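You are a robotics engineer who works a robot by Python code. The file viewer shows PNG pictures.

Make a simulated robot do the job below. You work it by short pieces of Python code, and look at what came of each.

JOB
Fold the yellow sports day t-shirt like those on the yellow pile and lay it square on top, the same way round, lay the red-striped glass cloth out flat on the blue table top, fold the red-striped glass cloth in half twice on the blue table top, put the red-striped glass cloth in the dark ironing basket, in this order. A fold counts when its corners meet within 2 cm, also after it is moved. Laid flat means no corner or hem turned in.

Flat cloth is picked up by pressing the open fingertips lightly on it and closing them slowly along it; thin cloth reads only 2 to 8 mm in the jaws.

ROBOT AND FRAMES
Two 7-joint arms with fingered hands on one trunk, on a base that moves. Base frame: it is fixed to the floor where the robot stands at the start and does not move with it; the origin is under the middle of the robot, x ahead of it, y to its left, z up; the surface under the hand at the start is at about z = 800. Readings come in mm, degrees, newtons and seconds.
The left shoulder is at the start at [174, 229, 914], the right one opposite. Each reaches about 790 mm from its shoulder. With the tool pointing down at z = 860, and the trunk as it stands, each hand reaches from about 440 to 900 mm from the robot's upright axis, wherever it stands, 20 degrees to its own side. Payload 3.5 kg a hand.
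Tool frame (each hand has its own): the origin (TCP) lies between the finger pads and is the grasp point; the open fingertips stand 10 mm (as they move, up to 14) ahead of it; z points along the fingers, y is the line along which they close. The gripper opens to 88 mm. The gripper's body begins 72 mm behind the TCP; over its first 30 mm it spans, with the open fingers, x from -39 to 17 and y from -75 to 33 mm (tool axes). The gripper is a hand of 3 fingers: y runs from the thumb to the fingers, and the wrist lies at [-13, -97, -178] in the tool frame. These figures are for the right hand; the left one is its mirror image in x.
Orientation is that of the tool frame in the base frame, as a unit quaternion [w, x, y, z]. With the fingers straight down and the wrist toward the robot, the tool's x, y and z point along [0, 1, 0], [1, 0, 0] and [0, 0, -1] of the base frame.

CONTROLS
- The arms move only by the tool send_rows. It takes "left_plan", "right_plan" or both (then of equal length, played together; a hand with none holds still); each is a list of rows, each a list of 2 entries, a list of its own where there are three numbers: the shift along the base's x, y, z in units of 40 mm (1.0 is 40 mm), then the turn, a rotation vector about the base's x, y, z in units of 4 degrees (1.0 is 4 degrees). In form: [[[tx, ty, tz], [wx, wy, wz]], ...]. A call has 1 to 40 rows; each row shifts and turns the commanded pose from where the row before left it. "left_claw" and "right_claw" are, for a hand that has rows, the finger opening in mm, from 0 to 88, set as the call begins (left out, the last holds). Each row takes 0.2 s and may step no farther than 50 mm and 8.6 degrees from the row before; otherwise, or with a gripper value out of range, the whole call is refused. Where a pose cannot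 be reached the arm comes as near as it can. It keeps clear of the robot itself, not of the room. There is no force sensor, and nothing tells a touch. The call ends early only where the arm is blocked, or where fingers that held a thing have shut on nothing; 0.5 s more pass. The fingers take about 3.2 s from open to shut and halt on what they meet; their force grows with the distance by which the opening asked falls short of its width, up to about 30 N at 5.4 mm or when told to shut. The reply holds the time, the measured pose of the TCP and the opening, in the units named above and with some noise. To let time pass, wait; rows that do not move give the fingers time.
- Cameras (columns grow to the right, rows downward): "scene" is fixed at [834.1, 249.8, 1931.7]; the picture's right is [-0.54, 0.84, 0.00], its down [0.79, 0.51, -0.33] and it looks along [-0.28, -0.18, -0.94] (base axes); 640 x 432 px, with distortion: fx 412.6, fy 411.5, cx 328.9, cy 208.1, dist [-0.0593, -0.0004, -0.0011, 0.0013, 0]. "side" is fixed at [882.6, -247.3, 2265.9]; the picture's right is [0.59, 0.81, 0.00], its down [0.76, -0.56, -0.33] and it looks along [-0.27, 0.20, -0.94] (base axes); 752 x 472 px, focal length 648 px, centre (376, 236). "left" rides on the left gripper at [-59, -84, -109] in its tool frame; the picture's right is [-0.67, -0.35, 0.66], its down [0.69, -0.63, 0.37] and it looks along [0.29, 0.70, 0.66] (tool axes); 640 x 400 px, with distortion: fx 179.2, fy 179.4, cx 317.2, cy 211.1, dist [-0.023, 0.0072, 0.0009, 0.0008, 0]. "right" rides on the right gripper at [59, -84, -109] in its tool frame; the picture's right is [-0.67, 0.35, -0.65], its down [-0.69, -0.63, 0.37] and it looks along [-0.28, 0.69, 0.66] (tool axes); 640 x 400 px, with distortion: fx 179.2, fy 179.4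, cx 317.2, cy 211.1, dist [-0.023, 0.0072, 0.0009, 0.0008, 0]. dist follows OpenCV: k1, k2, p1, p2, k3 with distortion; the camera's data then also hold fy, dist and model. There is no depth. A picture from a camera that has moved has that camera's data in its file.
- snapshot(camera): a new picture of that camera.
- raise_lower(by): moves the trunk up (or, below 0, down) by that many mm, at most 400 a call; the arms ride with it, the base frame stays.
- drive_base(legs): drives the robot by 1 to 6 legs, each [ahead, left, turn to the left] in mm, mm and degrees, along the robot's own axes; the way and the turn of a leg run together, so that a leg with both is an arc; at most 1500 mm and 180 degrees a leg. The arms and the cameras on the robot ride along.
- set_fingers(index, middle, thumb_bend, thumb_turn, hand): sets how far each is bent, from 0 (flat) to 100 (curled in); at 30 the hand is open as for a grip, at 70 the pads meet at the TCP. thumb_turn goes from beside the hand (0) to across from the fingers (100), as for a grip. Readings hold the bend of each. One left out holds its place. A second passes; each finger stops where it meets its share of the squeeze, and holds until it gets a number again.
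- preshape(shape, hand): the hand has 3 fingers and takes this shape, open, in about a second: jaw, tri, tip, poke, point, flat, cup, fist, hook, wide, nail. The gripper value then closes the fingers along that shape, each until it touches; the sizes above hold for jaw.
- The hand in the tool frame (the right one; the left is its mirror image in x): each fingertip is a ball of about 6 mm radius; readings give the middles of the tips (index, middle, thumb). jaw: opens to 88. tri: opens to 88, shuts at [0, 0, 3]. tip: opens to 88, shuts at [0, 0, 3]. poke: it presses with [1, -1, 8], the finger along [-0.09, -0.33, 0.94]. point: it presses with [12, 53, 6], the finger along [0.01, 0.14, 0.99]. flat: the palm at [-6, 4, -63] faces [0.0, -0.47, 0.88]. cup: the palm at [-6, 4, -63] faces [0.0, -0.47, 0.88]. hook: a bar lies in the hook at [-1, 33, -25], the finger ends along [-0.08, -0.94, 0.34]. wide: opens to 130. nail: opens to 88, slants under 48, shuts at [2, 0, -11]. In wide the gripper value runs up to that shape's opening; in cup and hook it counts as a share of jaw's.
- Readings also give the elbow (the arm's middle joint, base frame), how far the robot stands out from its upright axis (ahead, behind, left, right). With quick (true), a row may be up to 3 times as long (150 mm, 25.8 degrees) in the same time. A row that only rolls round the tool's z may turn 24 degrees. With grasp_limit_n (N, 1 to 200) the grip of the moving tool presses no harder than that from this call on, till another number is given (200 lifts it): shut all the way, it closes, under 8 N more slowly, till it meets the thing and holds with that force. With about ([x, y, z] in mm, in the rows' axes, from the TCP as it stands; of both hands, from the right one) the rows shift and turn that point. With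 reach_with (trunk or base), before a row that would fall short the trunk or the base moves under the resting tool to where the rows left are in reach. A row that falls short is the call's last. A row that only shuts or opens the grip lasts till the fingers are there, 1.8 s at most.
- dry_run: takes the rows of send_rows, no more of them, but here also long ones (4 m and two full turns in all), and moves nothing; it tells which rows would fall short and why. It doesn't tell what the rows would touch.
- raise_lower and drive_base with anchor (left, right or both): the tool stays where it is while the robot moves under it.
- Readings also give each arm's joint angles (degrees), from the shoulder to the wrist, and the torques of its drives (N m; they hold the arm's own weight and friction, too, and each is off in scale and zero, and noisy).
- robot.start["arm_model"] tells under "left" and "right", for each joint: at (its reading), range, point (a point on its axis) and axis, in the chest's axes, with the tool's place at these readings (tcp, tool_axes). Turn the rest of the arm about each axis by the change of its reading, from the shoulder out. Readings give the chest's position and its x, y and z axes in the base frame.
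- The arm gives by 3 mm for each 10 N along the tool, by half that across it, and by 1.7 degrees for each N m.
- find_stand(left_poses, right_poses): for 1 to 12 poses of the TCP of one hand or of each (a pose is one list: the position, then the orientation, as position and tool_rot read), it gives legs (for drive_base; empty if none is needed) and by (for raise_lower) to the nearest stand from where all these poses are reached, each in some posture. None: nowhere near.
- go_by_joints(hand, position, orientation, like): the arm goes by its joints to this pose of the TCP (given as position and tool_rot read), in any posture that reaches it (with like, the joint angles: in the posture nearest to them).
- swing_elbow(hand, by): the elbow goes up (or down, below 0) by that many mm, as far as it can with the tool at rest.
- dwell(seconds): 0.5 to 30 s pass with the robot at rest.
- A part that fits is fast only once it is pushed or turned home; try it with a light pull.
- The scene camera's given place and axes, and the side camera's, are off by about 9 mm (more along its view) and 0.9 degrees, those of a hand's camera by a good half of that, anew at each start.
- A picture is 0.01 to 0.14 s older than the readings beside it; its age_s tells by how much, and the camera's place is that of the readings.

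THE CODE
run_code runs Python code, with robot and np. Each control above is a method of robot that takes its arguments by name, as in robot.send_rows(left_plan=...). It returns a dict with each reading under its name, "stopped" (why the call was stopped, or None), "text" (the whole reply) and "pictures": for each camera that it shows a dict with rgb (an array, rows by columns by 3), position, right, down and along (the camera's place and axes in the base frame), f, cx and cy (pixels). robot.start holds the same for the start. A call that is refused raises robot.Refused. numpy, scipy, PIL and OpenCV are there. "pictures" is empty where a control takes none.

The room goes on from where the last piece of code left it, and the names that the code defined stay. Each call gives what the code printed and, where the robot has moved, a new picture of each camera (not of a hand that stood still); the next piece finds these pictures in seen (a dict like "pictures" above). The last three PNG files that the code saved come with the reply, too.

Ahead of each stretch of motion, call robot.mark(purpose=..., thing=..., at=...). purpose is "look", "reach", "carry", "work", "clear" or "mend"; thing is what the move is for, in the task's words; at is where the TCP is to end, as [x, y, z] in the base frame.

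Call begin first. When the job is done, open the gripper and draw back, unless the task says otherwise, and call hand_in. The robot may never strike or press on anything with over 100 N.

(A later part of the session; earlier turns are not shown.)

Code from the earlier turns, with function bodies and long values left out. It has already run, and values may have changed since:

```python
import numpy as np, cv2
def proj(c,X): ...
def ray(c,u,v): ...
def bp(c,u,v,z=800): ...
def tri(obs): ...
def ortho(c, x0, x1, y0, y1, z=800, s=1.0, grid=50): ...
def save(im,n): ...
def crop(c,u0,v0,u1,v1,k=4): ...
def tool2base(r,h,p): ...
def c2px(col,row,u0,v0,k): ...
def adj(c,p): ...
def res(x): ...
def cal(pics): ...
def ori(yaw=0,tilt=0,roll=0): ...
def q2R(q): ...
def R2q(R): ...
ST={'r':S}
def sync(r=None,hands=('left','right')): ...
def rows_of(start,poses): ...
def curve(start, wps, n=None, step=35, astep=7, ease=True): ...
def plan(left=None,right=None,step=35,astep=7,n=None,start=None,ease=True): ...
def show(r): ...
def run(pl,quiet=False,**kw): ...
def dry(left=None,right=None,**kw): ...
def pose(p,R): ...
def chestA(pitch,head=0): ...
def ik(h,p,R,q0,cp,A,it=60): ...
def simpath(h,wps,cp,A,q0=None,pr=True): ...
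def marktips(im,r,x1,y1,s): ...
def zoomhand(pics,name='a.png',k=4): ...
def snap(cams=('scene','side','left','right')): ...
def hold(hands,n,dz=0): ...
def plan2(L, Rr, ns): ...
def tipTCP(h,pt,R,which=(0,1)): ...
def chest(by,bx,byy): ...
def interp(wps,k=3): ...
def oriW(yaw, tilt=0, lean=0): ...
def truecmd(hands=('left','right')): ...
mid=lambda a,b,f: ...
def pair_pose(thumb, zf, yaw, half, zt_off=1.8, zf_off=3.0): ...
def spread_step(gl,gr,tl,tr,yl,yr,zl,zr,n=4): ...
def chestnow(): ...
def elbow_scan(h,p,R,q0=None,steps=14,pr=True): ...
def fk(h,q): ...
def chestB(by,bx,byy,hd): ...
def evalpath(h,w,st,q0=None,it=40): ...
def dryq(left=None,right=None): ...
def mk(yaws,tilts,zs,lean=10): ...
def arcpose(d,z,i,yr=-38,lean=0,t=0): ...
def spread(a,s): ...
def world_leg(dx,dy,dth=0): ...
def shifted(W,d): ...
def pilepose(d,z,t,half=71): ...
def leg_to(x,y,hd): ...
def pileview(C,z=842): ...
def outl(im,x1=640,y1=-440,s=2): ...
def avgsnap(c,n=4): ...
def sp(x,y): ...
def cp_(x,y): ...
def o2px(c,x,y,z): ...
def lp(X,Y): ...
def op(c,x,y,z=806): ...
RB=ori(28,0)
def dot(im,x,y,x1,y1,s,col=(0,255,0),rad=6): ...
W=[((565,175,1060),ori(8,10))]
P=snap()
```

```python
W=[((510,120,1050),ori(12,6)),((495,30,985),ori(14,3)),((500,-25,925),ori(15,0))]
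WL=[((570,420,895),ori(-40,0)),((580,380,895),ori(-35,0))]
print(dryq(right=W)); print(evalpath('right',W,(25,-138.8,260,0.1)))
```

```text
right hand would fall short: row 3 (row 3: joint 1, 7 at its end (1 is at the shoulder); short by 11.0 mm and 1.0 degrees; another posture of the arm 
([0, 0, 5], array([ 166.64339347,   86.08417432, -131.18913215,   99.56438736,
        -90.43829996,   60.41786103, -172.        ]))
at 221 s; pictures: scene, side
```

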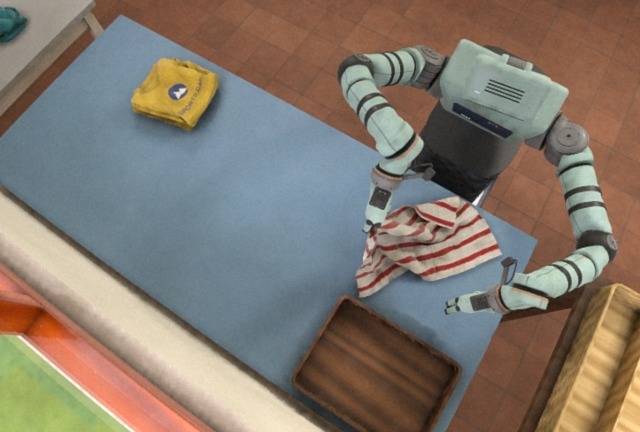

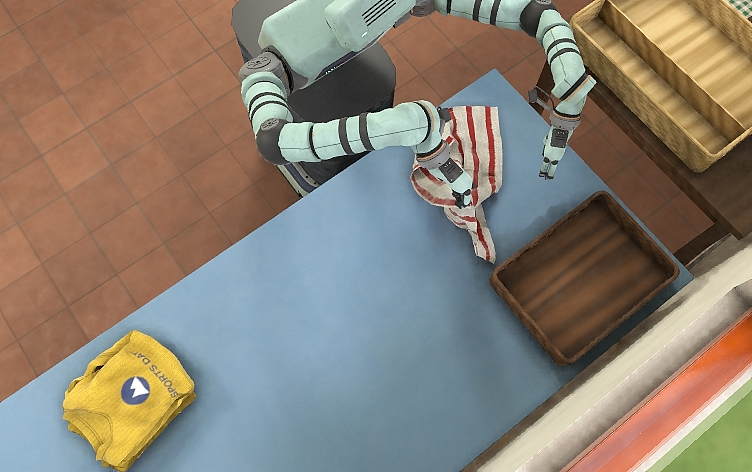

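```python
W=[((515,125,1045),ori(4,6)),((505,40,985),ori(-2,3)),((512,-10,925),ori(-5,0))]
t=dryq(right=W); print(t); print(evalpath('right',W,(25,-138.8,260,0.1)))
if 'every row' in t:
    robot.mark(purpose='work',thing='red-striped glass cloth',at=[512,-10,925])
    r=run(plan(right=W,step=20))
    P=snap()
    save(crop(P['right'],0,80,440,380,3),'a.png')
    save(np.hstack([ortho(P['side'],280,720,-60,500,z=803,s=1.7,grid=50),ortho(P['scene'],280,720,-60,500,z=803,s=1.7,grid=50)]),'b.png')
    save(crop(P['left'],300,0,640,260,4),'c.png')
```

```text
every row is in reach
([0, 0, 0], array([ 136.42004483,   84.48285912,  -89.8037196 ,  100.03964348,
       -120.73360699,   87.364069  , -153.33443673]))
t 225.1 stopped: None base [-138.8, 260.0, 0.1] chest [-31.2, 260.0, 934.5]
  left [569.7, 448.7, 889.5] cmd [570. 450. 890.] gap 39.6 tips [[-5.2, 25.7, 3.6], [8.7, 25.8, 4.1], [-0.5, -26.5, 2.9]] J [105.6, 62.6, -48.4, 75.6, 119.4, -91.0, 19.1] T [14.81, 4.44, 5.45, 0.46, 0.12, 0.29, 0.05]
  right [512.3, -10.0, 925.4] cmd [512. -10. 925.] gap 0.0 tips [[3.0, -12.1, -3.0], [-9.9, 2.5, 4.7], [-4.0, 2.9, 0.8]] J [133.5, 85.0, -86.0, 101.0, -122.3, 89.3, -154.0] T [9.07, 0.08, 7.39, -2.02, -0.26, -0.2, -0.01]
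at 225 s; pictures: scene, right, side, a.png, b.png, c.png
```

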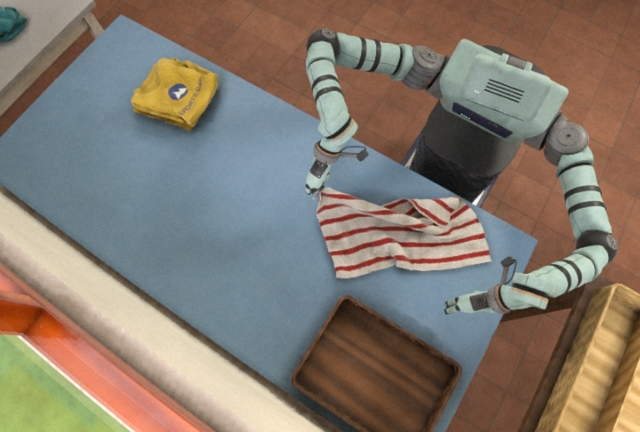

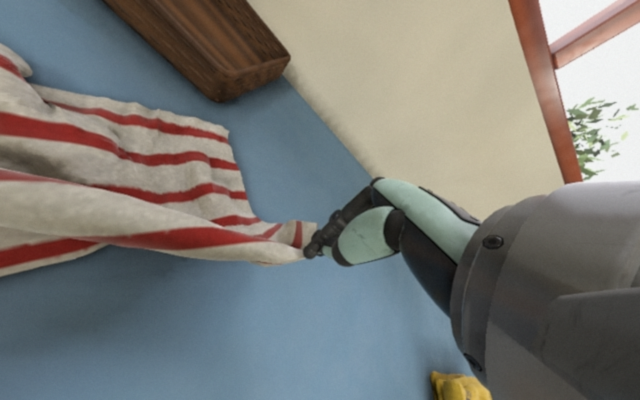

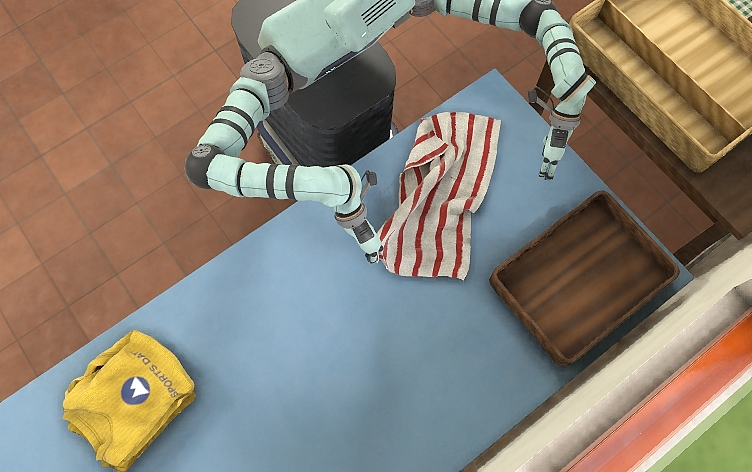

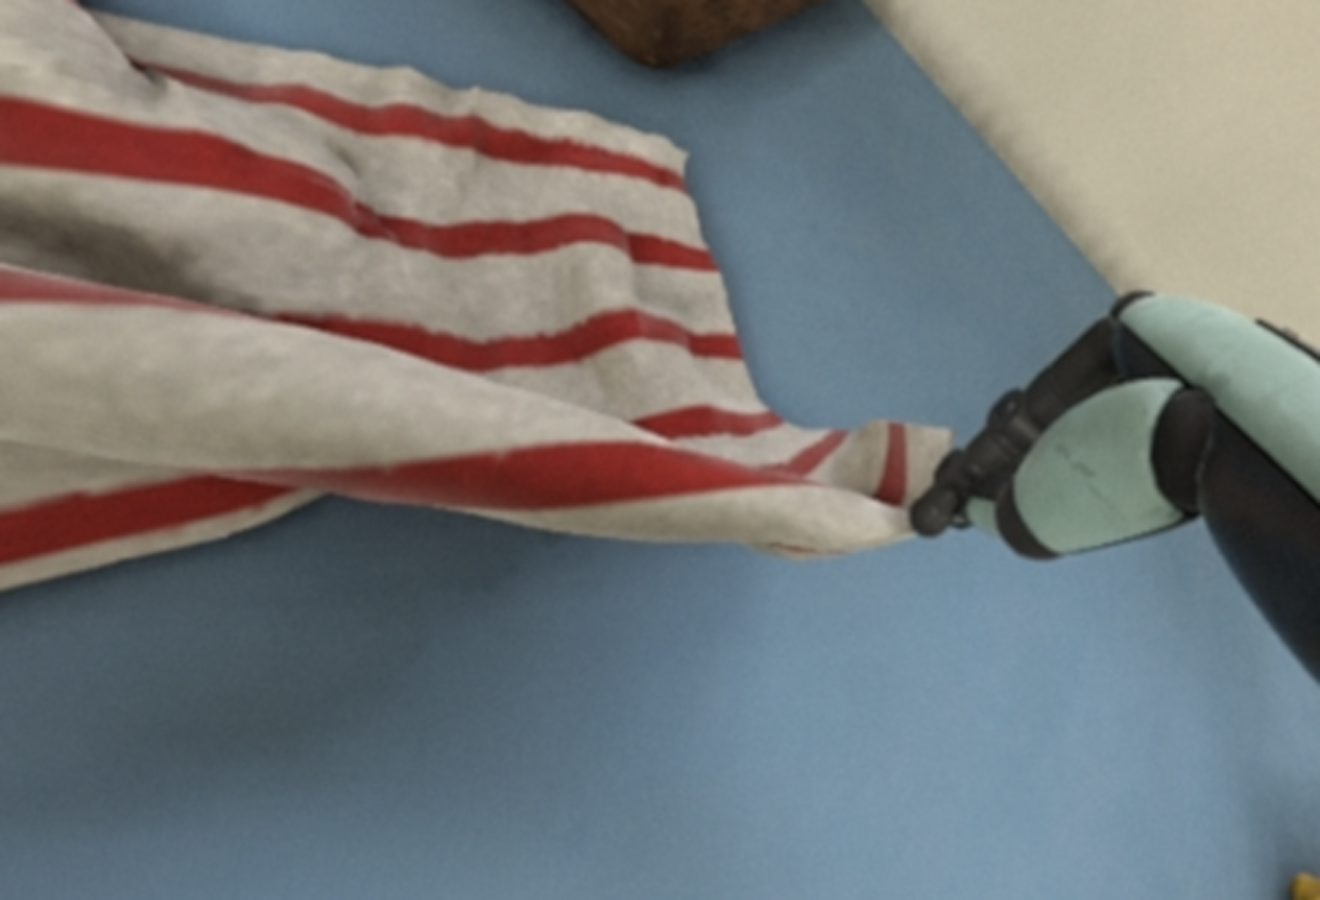

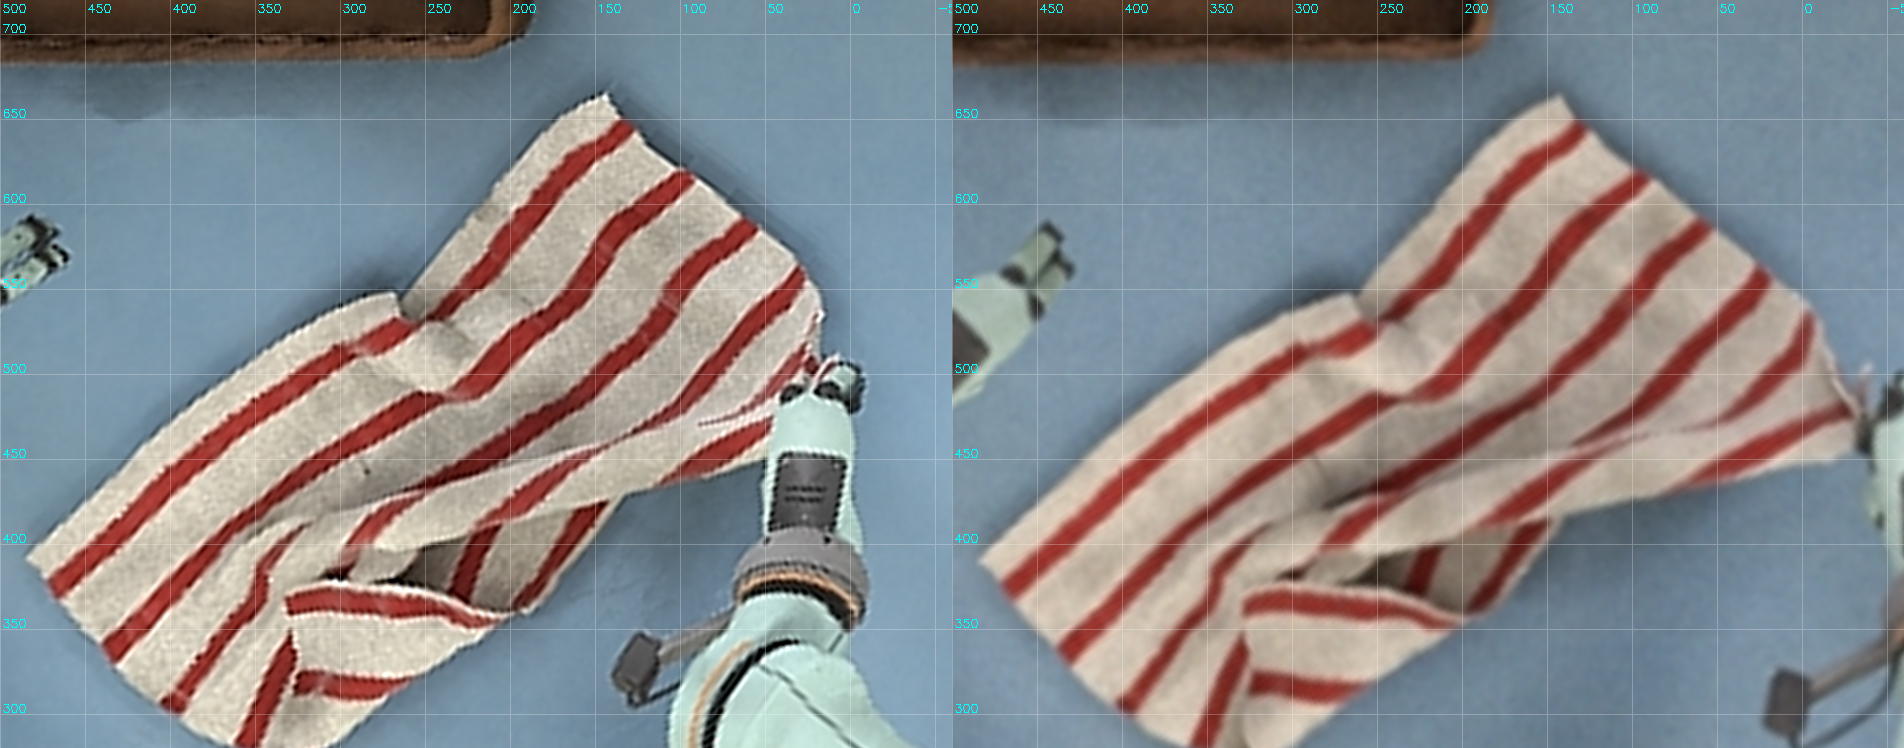

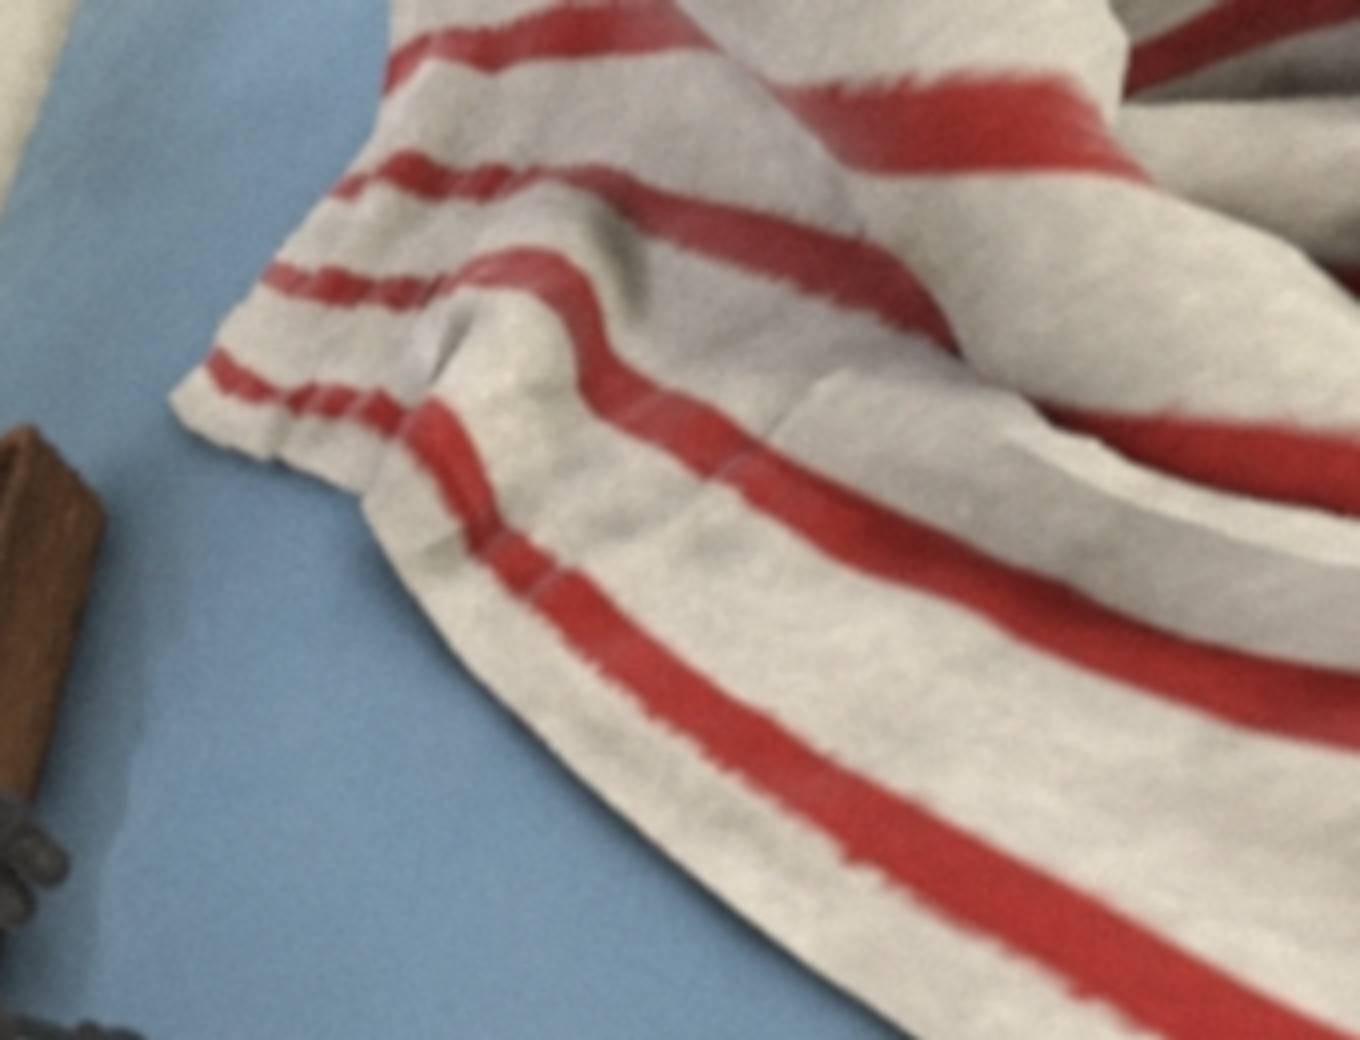

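```python
A3={c:avgsnap(c) for c in ('scene','side','left','right')}
save(np.hstack([ortho(A3[c],590,690,90,210,z=802,s=5,grid=20) for c in ('side','scene','right')]),'a.png')
qL=ST['r']['left_joint angles']; qR=ST['r']['right_joint angles']
for bx in (-139,-110,-80):
  for by in (150,100,50):
    a,q=evalpath('left',[((620,260,880),ori(-60,0)),((632,145,850),ori(-82,0)),((632,145,808),ori(-82,0))],(25,bx,by,0))
    b,q2=evalpath('right',[((512,-10,925),ori(-5,0))],(25,bx,by,0))
    print(bx,by,a,q.round(0),b,q2.round(0))
```

```text
-139 150 [0, 34, 29] [120.  17. -44.  10. 120. -93. -38.] [0] [ 139.   69.  -90.   99. -125.   92. -141.]
-139 100 [0, 25, 21] [119.  21. -40.   9. 121. -98. -39.] [0] [ 141.   61.  -90.   96. -125.   93. -137.]
-139 50 [0, 20, 16] [ 118.   24.  -34.    7.  117. -104.  -42.] [0] [ 142.   53.  -91.   91. -125.   95. -134.]
-110 150 [0, 7, 2] [119.  16. -32.  11. 111. -98. -34.] [0] [ 140.   72.  -88.  106. -126.   95. -138.]
-110 100 [0, 0, 0] [ 110.   25.  -30.   29.  113. -105.  -25.] [0] [ 142.   64.  -89.  103. -126.   96. -134.]
-110 50 [0, 0, 0] [ 107.   31.  -29.   35.  117. -109.  -24.] [0] [ 143.   56.  -90.   99. -126.   97. -130.]
-80 150 [0, 0, 0] [ 107.   26.  -36.   45.  115. -100.  -14.] [0] [ 140.   75.  -87.  113. -127.   98. -136.]
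-80 100 [0, 0, 0] [ 103.   32.  -36.   51.  119. -103.  -14.] [0] [ 143.   67.  -88.  110. -127.   99. -131.]
-80 50 [0, 0, 0] [ 100.   38.  -34.   54.  123. -106.  -15.] [0] [ 144.   58.  -89.  105. -127.  100. -127.]
at 225 s; pictures: a.png
```

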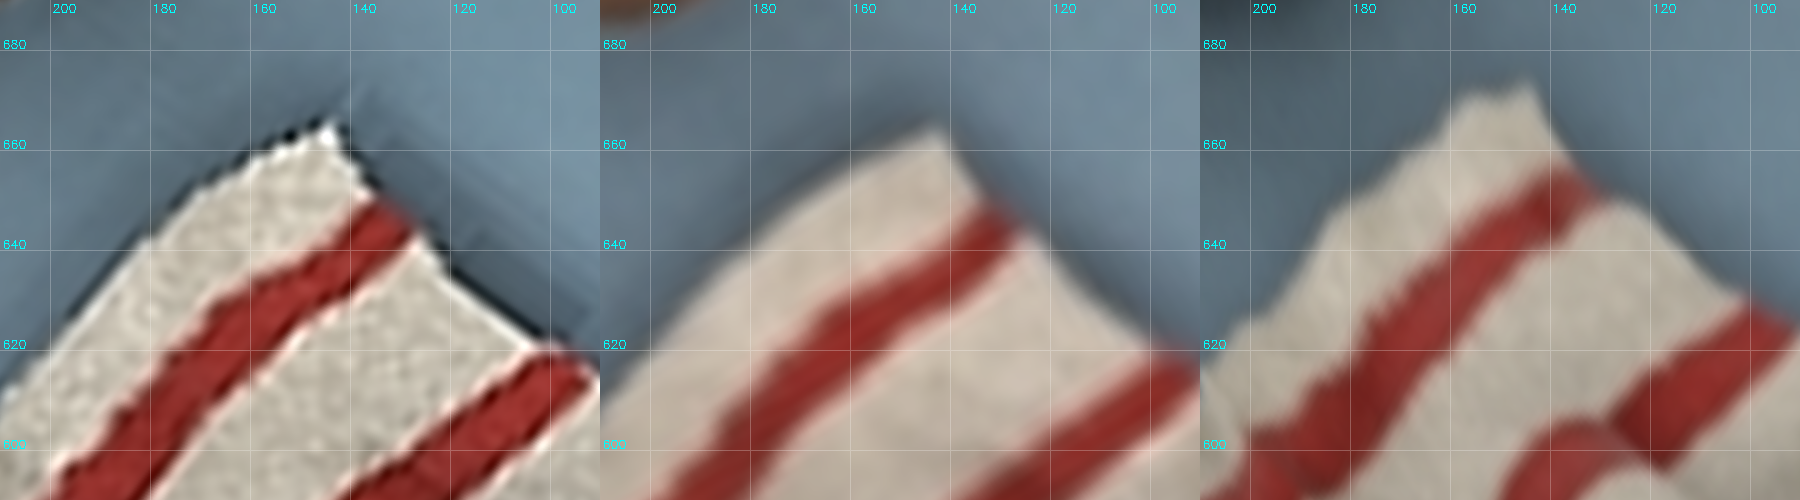

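```python
print(evalpath('right',[((512,-10,925),ori(-5,0))],(25,-80,-20,0)))
print(evalpath('left',[((636,152,808),ori(-85,0))],(25,-80,-20,0)))
robot.mark(purpose='reach',thing='red-striped glass cloth',at=[636,152,808])
r=robot.drive_base(legs=[world_leg(59,-280,0)],anchor='right')
print(r['text'][:600]); sync(r); truecmd(); show(r)
P=snap()
save(np.hstack([ortho(P['side'],280,720,-60,500,z=803,s=1.7,grid=50),ortho(P['scene'],280,720,-60,500,z=803,s=1.7,grid=50)]),'b.png')
```

```text
([0], array([ 146.33782405,   45.02070001,  -89.12941968,   96.09608366,
       -125.88006791,  100.99935773, -123.73383263]))
([0], array([ 100.6468335 ,   45.89447911,  -37.57337053,   49.58088345,
        133.26514453, -110.9339131 ,  -24.10164407]))
time: 231.3
left_position: [629.5, 166.9, 889.7]
left_tool_rot: [-0.001, 0.924, 0.382, 0.0]
left_finger_gap: 39.6
left_shape: jaw
left_bend: [52.0, 52.0, 52.0, 100.0]
left_fingertips: [[-5.2, 25.7, 3.6], [8.7, 25.8, 4.1], [-0.5, -26.5, 2.9]]
left_joint angles: [105.6, 62.7, -48.4, 75.7, 119.4, -91.0, 19.1]
left_joint torques: [14.48, 4.63, 5.42, 0.15, 0.08, 0.3, -0.01]
left_elbow: [336.0, 379.0, 962.0]
right_position: [511.8, -11.7, 925.9]
right_tool_rot: [0.001, 0.737, 0.676, -0.001]
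right_finger_gap: 0.0
right_shape: jaw
right_bend: [76.0, 70.0, 74.0, 100.0]
right_fingertips: [[3.0, -12.1, -
left true cmd [630.4 167.2 889.9] mine [629.5 166.9 889.7]
right true cmd [512.1 -13.2 925. ] mine [511.8 -11.7 925.9]
t 231.3 stopped: None base [-77.9, -20.6, 0.2] chest [28.7, -21.5, 934.5]
  left [629.5, 166.9, 889.7] cmd [630.4 167.2 889.9] gap 39.6 tips [[-5.2, 25.7, 3.6], [8.7, 25.8, 4.1], [-0.5, -26.5, 2.9]] J [105.6, 62.7, -48.4, 75.7, 119.4, -91.0, 19.1] T [14.48, 4.63, 5.42, 0.15, 0.08, 0.3, -0.01]
  right [511.8, -11.7, 925.9] cmd [512.1 -13.2 925. ] gap 0.0 tips [[3.0, -12.1, -3.0], [-9.9, 2.5, 4.7], [-3.4, 1.1, 0.2]] J [143.7, 45.4, -85.3, 97.4, -129.7, 105.2, -125.2] T [10.21, 2.93, 6.62, -2.48, -0.33, -0.24, 0.02]
at 232 s; pictures: scene, left, side, b.png
```

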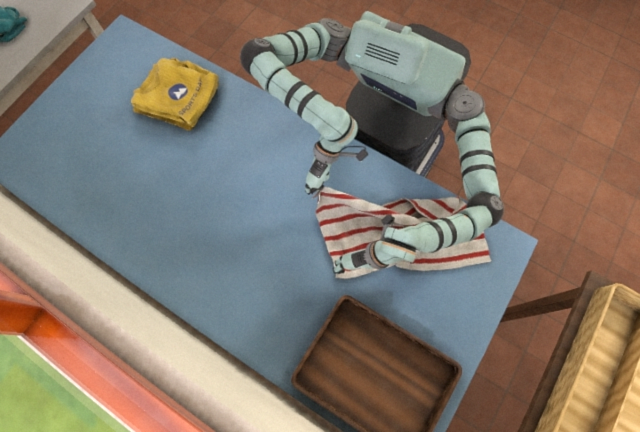

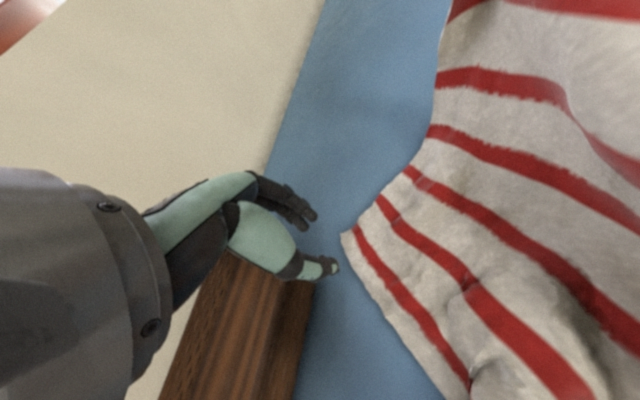

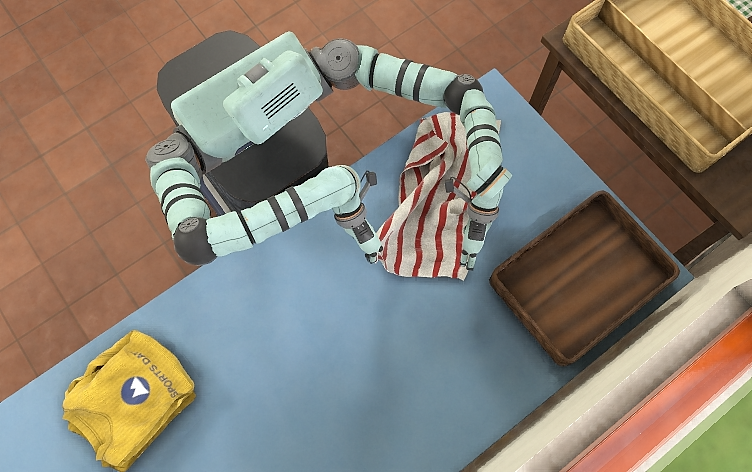

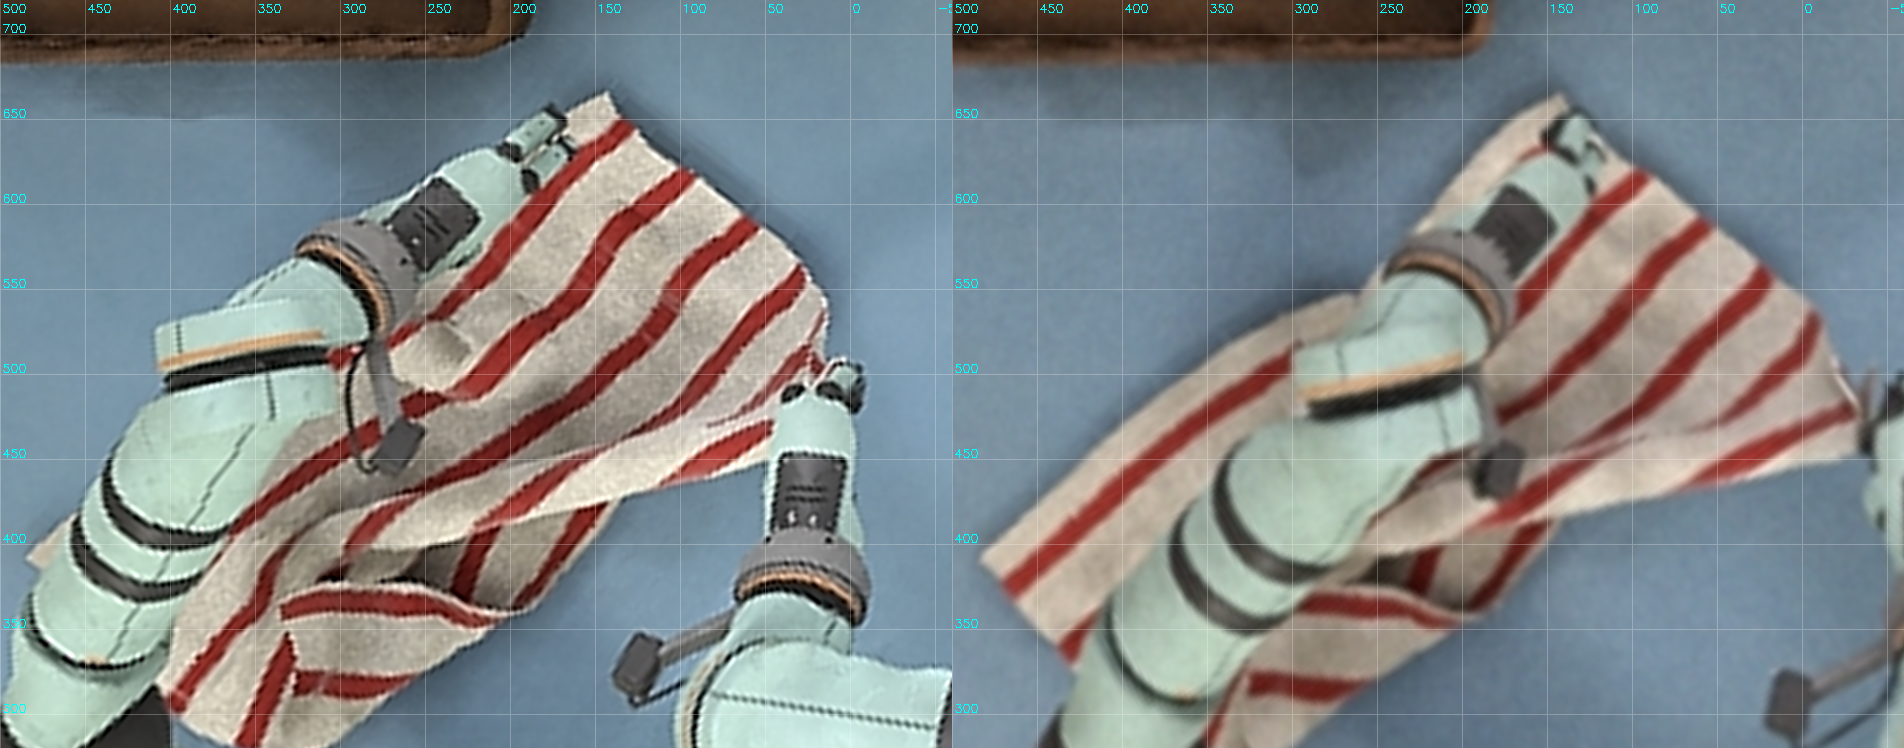

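```python
c=avgsnap('left')
RC=ori(-85,0)
im=ortho(c,590,690,90,210,z=802,s=7,grid=20)
T=np.array([637,151,808.3])+RC.apply(np.array([[-5,22.5,3.6],[9,22.5,4],[0,-23,3]]))
for t in T: dot(im,t[0],t[1],690,210,7)
save(im,'a.png')
WL=[((636,153,850),ori(-78,0)),((637,151,825),RC),((637,151,808.3),RC)]
print(dryq(left=WL))
```

```text
every row is in reach
at 232 s; pictures: scene, side, a.png
```

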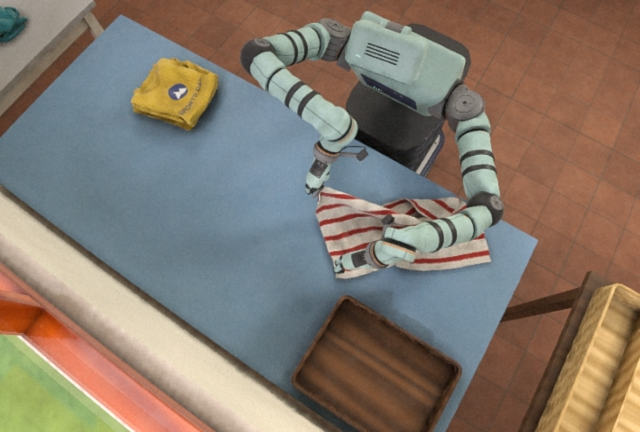

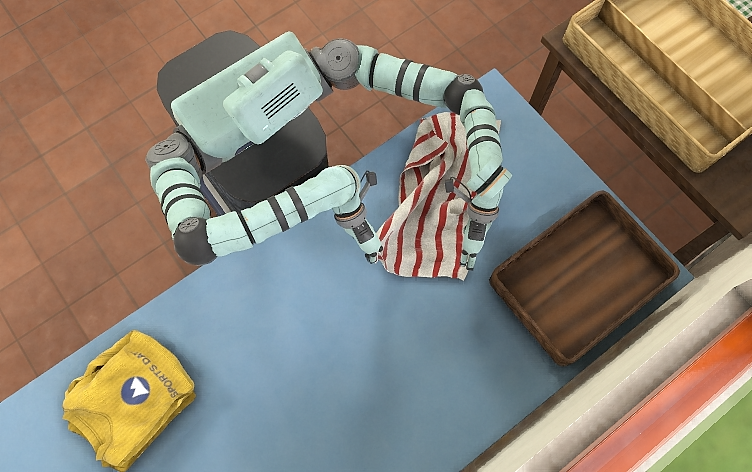

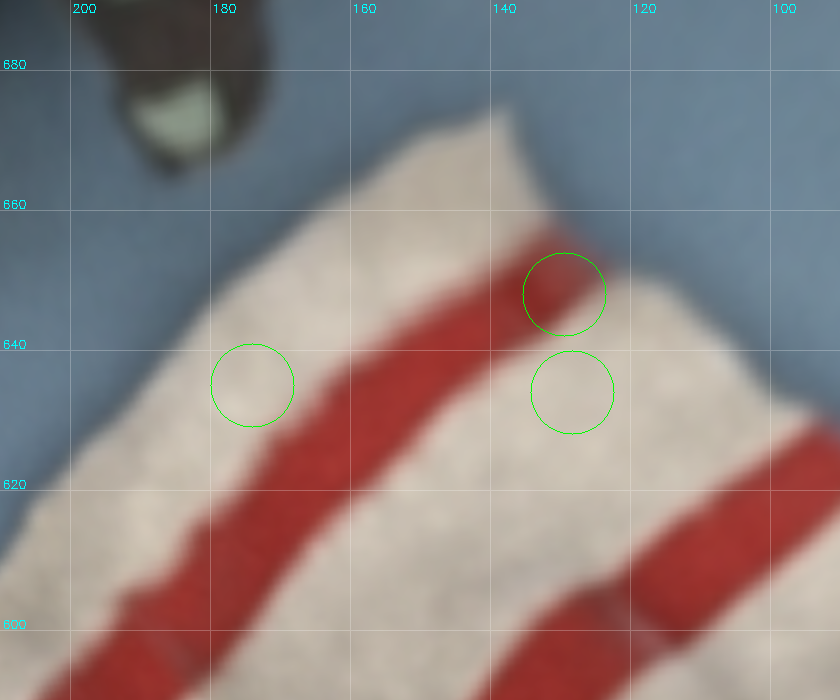

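```python
WL=[((637,152,850),ori(-78,0)),((639,150,825),RC),((639,150,808.5),RC)]
r=run(plan(left=WL,step=16),left_claw=33)
print(r['left_elbow'])
P=snap(); s1=crop(P['left'],230,150,410,320,4)
r=run(hold(['left'],7,0),left_claw=0)
P=snap(); save(np.hstack([s1,crop(P['left'],230,150,410,320,4)]),'a.png')
```

```text
t 233.8 stopped: None base [-78.0, -20.4, 0.2] chest [27.8, -21.4, 934.9]
  left [638.3, 149.6, 810.7] cmd [639.  150.  808.5] gap 32.6 tips [[-5.2, 21.6, 3.2], [9.4, 22.1, 2.8], [0.2, -23.8, 2.5]] J [101.6, 47.2, -42.0, 50.4, 135.7, -108.2, -25.3] T [13.51, 3.63, 2.26, 1.03, -0.09, -0.14, 0.0]
  right [511.3, -11.8, 926.0] cmd [512.1 -13.2 925. ] gap 0.0 tips [[3.0, -12.1, -3.0], [-9.9, 2.5, 4.7], [-4.1, 1.4, 0.1]] J [143.6, 45.4, -85.3, 97.4, -129.7, 105.1, -125.2] T [10.28, 2.35, 6.59, -2.83, -0.34, -0.24, -0.04]
[369.0, 318.0, 919.0]
t 237.1 stopped: None base [-78.0, -20.4, 0.2] chest [28.0, -21.4, 934.6]
  left [638.6, 149.4, 811.2] cmd [639.  150.  808.5] gap 0.0 tips [[-5.1, 5.0, 4.0], [9.2, 3.7, 4.8], [0.2, -6.8, 2.9]] J [101.7, 47.2, -41.9, 50.3, 135.8, -108.2, -25.3] T [12.56, 3.98, 2.27, 1.17, -0.22, -0.3, -0.01]
  right [511.6, -11.7, 926.0] cmd [512.1 -13.2 925. ] gap 0.0 tips [[3.0, -12.1, -3.0], [-9.9, 2.5, 4.7], [-4.1, 1.4, 0.1]] J [143.6, 45.4, -85.3, 97.3, -129.7, 105.1, -125.2] T [10.56, 2.6, 6.71, -2.49, -0.34, -0.16, 0.01]
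at 237 s; pictures: scene, left, side, a.png
```

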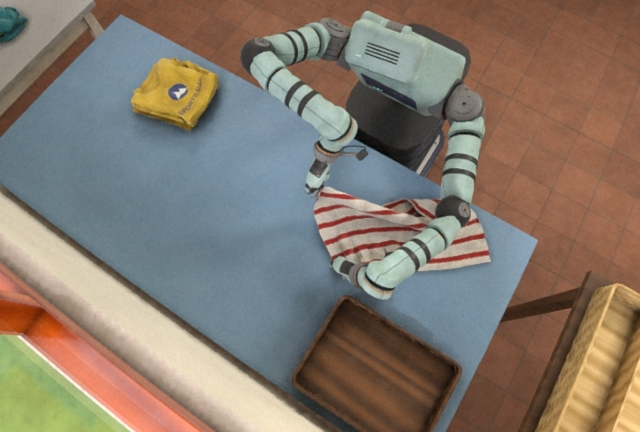

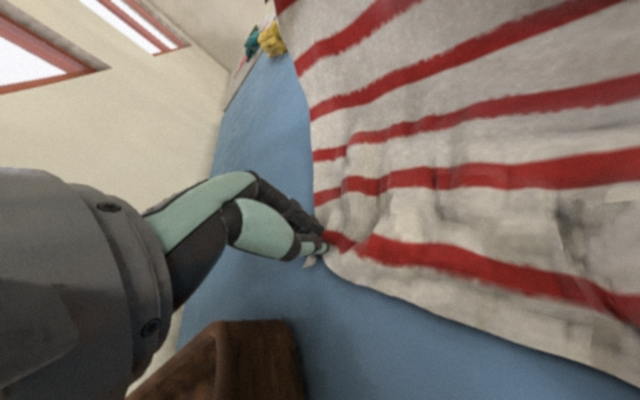

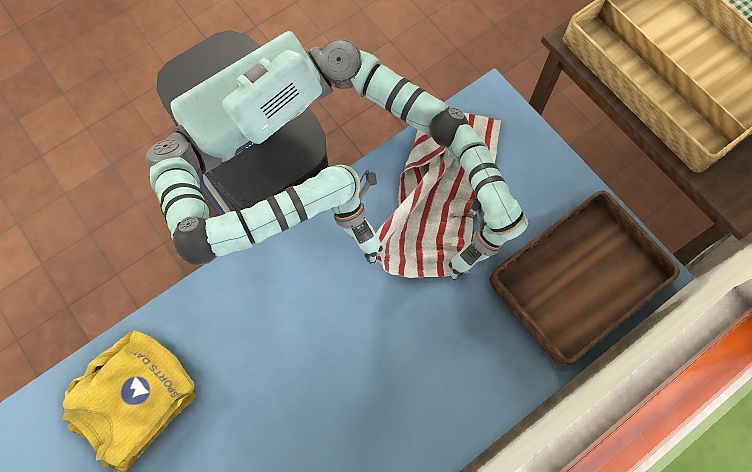

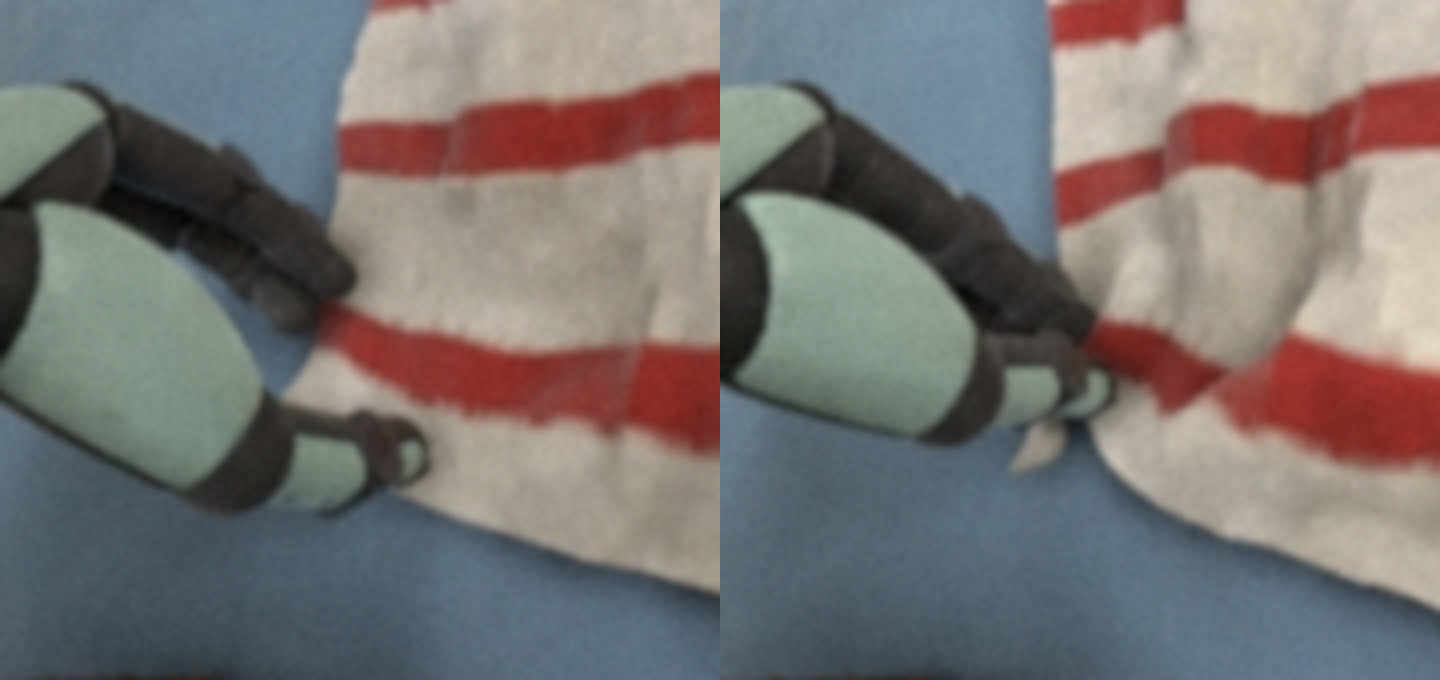

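```python
def ev2(L,Rr,st,qL=None,qR=None):
    a,q=evalpath('left',L,st,qL); b,q2=evalpath('right',Rr,st,qR)
    return a,q.round(0),b,q2.round(0)
for tr in (25,75,125):
  for tilt in (20,45,65):
    L=[((630,150,850),ori(-80,0)),((520,130,1000),oriW(-55,0,tilt*.3)),((440,110,1150),oriW(-45,0,tilt*.7)),((410,100,1285),oriW(-40,0,tilt))]
    Rr=[((500,-30,945),ori(0,0)),((450,-90,1030),oriW(8,0,tilt*.3)),((400,-125,1150),oriW(12,0,tilt*.7)),((380,-135,1285),oriW(15,0,tilt))]
    print(tr,tilt,*ev2(L,Rr,(tr,-78,-20,0)))
```

```text
25 20 [0, 0, 0, 0] [ 163.   57.  -50.   65.  142. -134.   61.] [0, 0, 0, 47] [ 170.   66.  -64.   88. -131.  122. -172.]
25 45 [0, 0, 0, 0] [ 152.   63.  -38.   92.  116. -118.   55.] [0, 0, 0, 0] [ 170.   69.  -62.  100. -143.  117. -171.]
25 65 [0, 0, 0, 0] [ 141.   67.  -30.  110.   95. -105.   49.] [0, 0, 0, 0] [ 169.   76.  -65.  118. -153.  103. -156.]
75 20 [0, 0, 0, 0] [ 146.   63.  -48.   82.  136. -121.   59.] [0, 0, 0, 0] [ 167.   68.  -76.   91. -120.  115. -172.]
75 45 [0, 0, 0, 0] [ 135.   69.  -37.  105.  110. -107.   55.] [0, 0, 0, 0] [ 163.   76.  -70.  114. -137.  103. -155.]
75 65 [0, 0, 0, 0] [124.  71. -29. 121.  87. -96.  52.] [0, 0, 0, 0] [ 159.   80.  -71.  129. -157.   98. -143.]
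125 20 [2, 142, 189, 141] [ 155.   27.  -12.    2.   97. -142.   29.] [0, 0, 0, 0] [ 156.   72.  -78.  103. -117.  103. -160.]
125 45 [2, 164, 239, 214] [ 157.   27.  -16.    2.   89. -125.    9.] [0, 0, 0, 0] [ 153.   79.  -76.  124. -138.   94. -142.]
125 65 [2, 181, 280, 274] [ 158.   28.  -17.    2.   85. -114.   -5.] [0, 0, 0, 0] [ 160.   82.  -91.  138. -164.   91. -125.]
at 237 s; pictures: none, as the robot has not moved
```

```python
for tr in (25,60,100):
  for tilt in (25,40,55):
    L=[((630,150,850),ori(-80,0)),((520,130,1000),oriW(-55,0,tilt*.3)),((420,110,1150),oriW(-45,0,tilt*.7)),((340,100,1270),oriW(-35,0,tilt))]
    Rr=[((500,-30,945),ori(0,0)),((440,-90,1030),oriW(8,0,tilt*.3)),((380,-125,1150),oriW(12,0,tilt*.7)),((325,-138,1270),oriW(15,0,tilt))]
    a,qa,b,qb=ev2(L,Rr,(tr,-78,-20,0))
    L2=[((560,100,1050),oriW(-35,0,tilt*.6))]; R2=[((545,-138,1050),oriW(20,0,tilt*.6))]
    a2,qa2,b2,qb2=ev2(L2,R2,(tr,-78,-20,0),qa,qb)
    L3=[((740,100,900),oriW(-35,0,20)),((825,100,815),oriW(-35,0,20))]; R3=[((725,-138,900),oriW(25,0,20)),((810,-138,815),oriW(25,0,20))]
    a3,qa3,b3,qb3=ev2(L3,R3,(tr,25,-20,0),qa2,qb2)
    print(tr,tilt,a,qa,b,qb,'|',a2,b2,'|',a3,qa3,b3,qb3)
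```

```text
25 25 [0, 0, 0, 0] [ 167.   65.  -51.   86.  146. -134.   78.] [0, 0, 0, 38] [ 170.   69.  -56.   98. -135.  131. -172.] | [0] [0] | [0, 0] [ 94.  46. -41.  72.  74. -66.  21.] [0, 0] [ 123.   58.  -95.   81. -129.   41. -145.]
25 40 [0, 0, 0, 0] [ 161.   68.  -43.   99.  131. -127.   75.] [0, 0, 0, 15] [ 170.   70.  -55.  106. -143.  129. -172.] | [0] [0] | [0, 0] [ 94.  46. -41.  72.  74. -66.  21.] [0, 0] [ 123.   58.  -95.   81. -129.   41. -145.]
25 55 [0, 0, 0, 0] [ 155.   70.  -37.  112.  116. -120.   71.] [0, 0, 0, 0] [ 170.   73.  -55.  116. -151.  124. -168.] | [0] [0] | [0, 0] [ 95.  46. -43.  72.  74. -65.  22.] [0, 0] [ 123.   58.  -96.   81. -128.   41. -145.]
60 25 [0, 0, 0, 0] [ 155.   69.  -49.   97.  141. -125.   76.] [0, 0, 0, 0] [ 170.   71.  -67.  101. -127.  126. -171.] | [0] [0] | [0, 0] [ 90.  42. -46.  65.  72. -56.  16.] [0, 0] [ 116.   52. -100.   75. -129.   33. -140.]
60 40 [0, 0, 0, 0] [ 150.   72.  -42.  109.  126. -119.   74.] [0, 0, 0, 0] [ 169.   75.  -65.  113. -134.  118. -162.] | [0] [0] | [0, 0] [ 90.  42. -45.  65.  72. -56.  16.] [0, 0] [ 117.   52. -100.   75. -129.   33. -139.]
60 55 [0, 0, 0, 0] [ 144.   74.  -36.  121.  111. -113.   72.] [0, 0, 0, 0] [ 167.   79.  -63.  126. -144.  113. -154.] | [0] [0] | [0, 0] [ 90.  42. -47.  65.  73. -56.  16.] [0, 0] [ 117.   52. -101.   75. -129.   33. -139.]
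100 25 [0, 0, 0, 0] [ 142.   73.  -47.  107.  134. -116.   74.] [0, 0, 0, 0] [ 162.   75.  -70.  112. -121.  114. -159.] | [0] [0] | [0, 0] [ 86.  36. -49.  53.  73. -46.   6.] [0, 0] [ 108.   44. -104.   64. -127.   25. -137.]
100 40 [0, 0, 0, 0] [ 136.   76.  -41.  119.  120. -110.   74.] [0, 0, 0, 0] [ 160.   79.  -67.  124. -132.  109. -151.] | [0] [0] | [0, 0] [ 86.  36. -50.  53.  73. -46.   6.] [0, 0] [ 108.   44. -104.   64. -127.   25. -136.]
100 55 [0, 0, 0, 0] [ 129.   77.  -34.  130.  104. -106.   74.] [0, 0, 0, 0] [ 159.   82.  -67.  135. -146.  106. -143.] | [0] [0] | [0, 0] [ 86.  36. -50.  53.  73. -46.   6.] [0, 0] [ 109.   44. -105.   64. -127.   24. -136.]
at 237 s; pictures: none, as the robot has not moved
```

```python
L=[((630,150,850),ori(-80,0)),((530,127,1000),oriW(-55,0,8))]
Rr=[((505,-22,937),ori(-2,0)),((447,-92,1015),oriW(8,0,8))]
print(dryq(L,Rr))
robot.mark(purpose='work',thing='red-striped glass cloth',at=[340,100,1265])
r=run(plan2(L,Rr,[3,8]))
P=snap()
zoomhand(P,'a.png')
save(np.hstack([crop(P['side'],300,60,560,320,3),crop(P['scene'],290,130,530,390,3)]),'b.png')
```

```text
every row is in reach
t 240.5 stopped: None base [-78.0, -20.4, 0.2] chest [28.7, -21.4, 933.9]
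  left [528.9, 126.6, 999.4] cmd [ 530.  127. 1000.] gap 0.0 tips [[-5.1, 5.0, 4.0], [9.4, 1.6, 3.0], [0.2, -6.8, 2.9]] J [115.6, 71.0, -45.0, 95.5, 129.5, -97.1, 29.5] T [12.25, 2.89, 5.15, -0.79, -0.01, 0.26, 0.06]
  right [446.4, -91.1, 1015.8] cmd [ 447.  -92. 1015.] gap 0.0 tips [[3.0, -12.1, -3.0], [-9.9, 2.5, 4.7], [-4.1, 1.4, 0.1]] J [152.1, 67.3, -78.4, 115.9, -123.4, 104.8, -137.8] T [8.19, 0.58, 5.68, -3.31, -0.37, -0.17, 0.01]
at 241 s; pictures: scene, right, left, side, a.png, b.png
```

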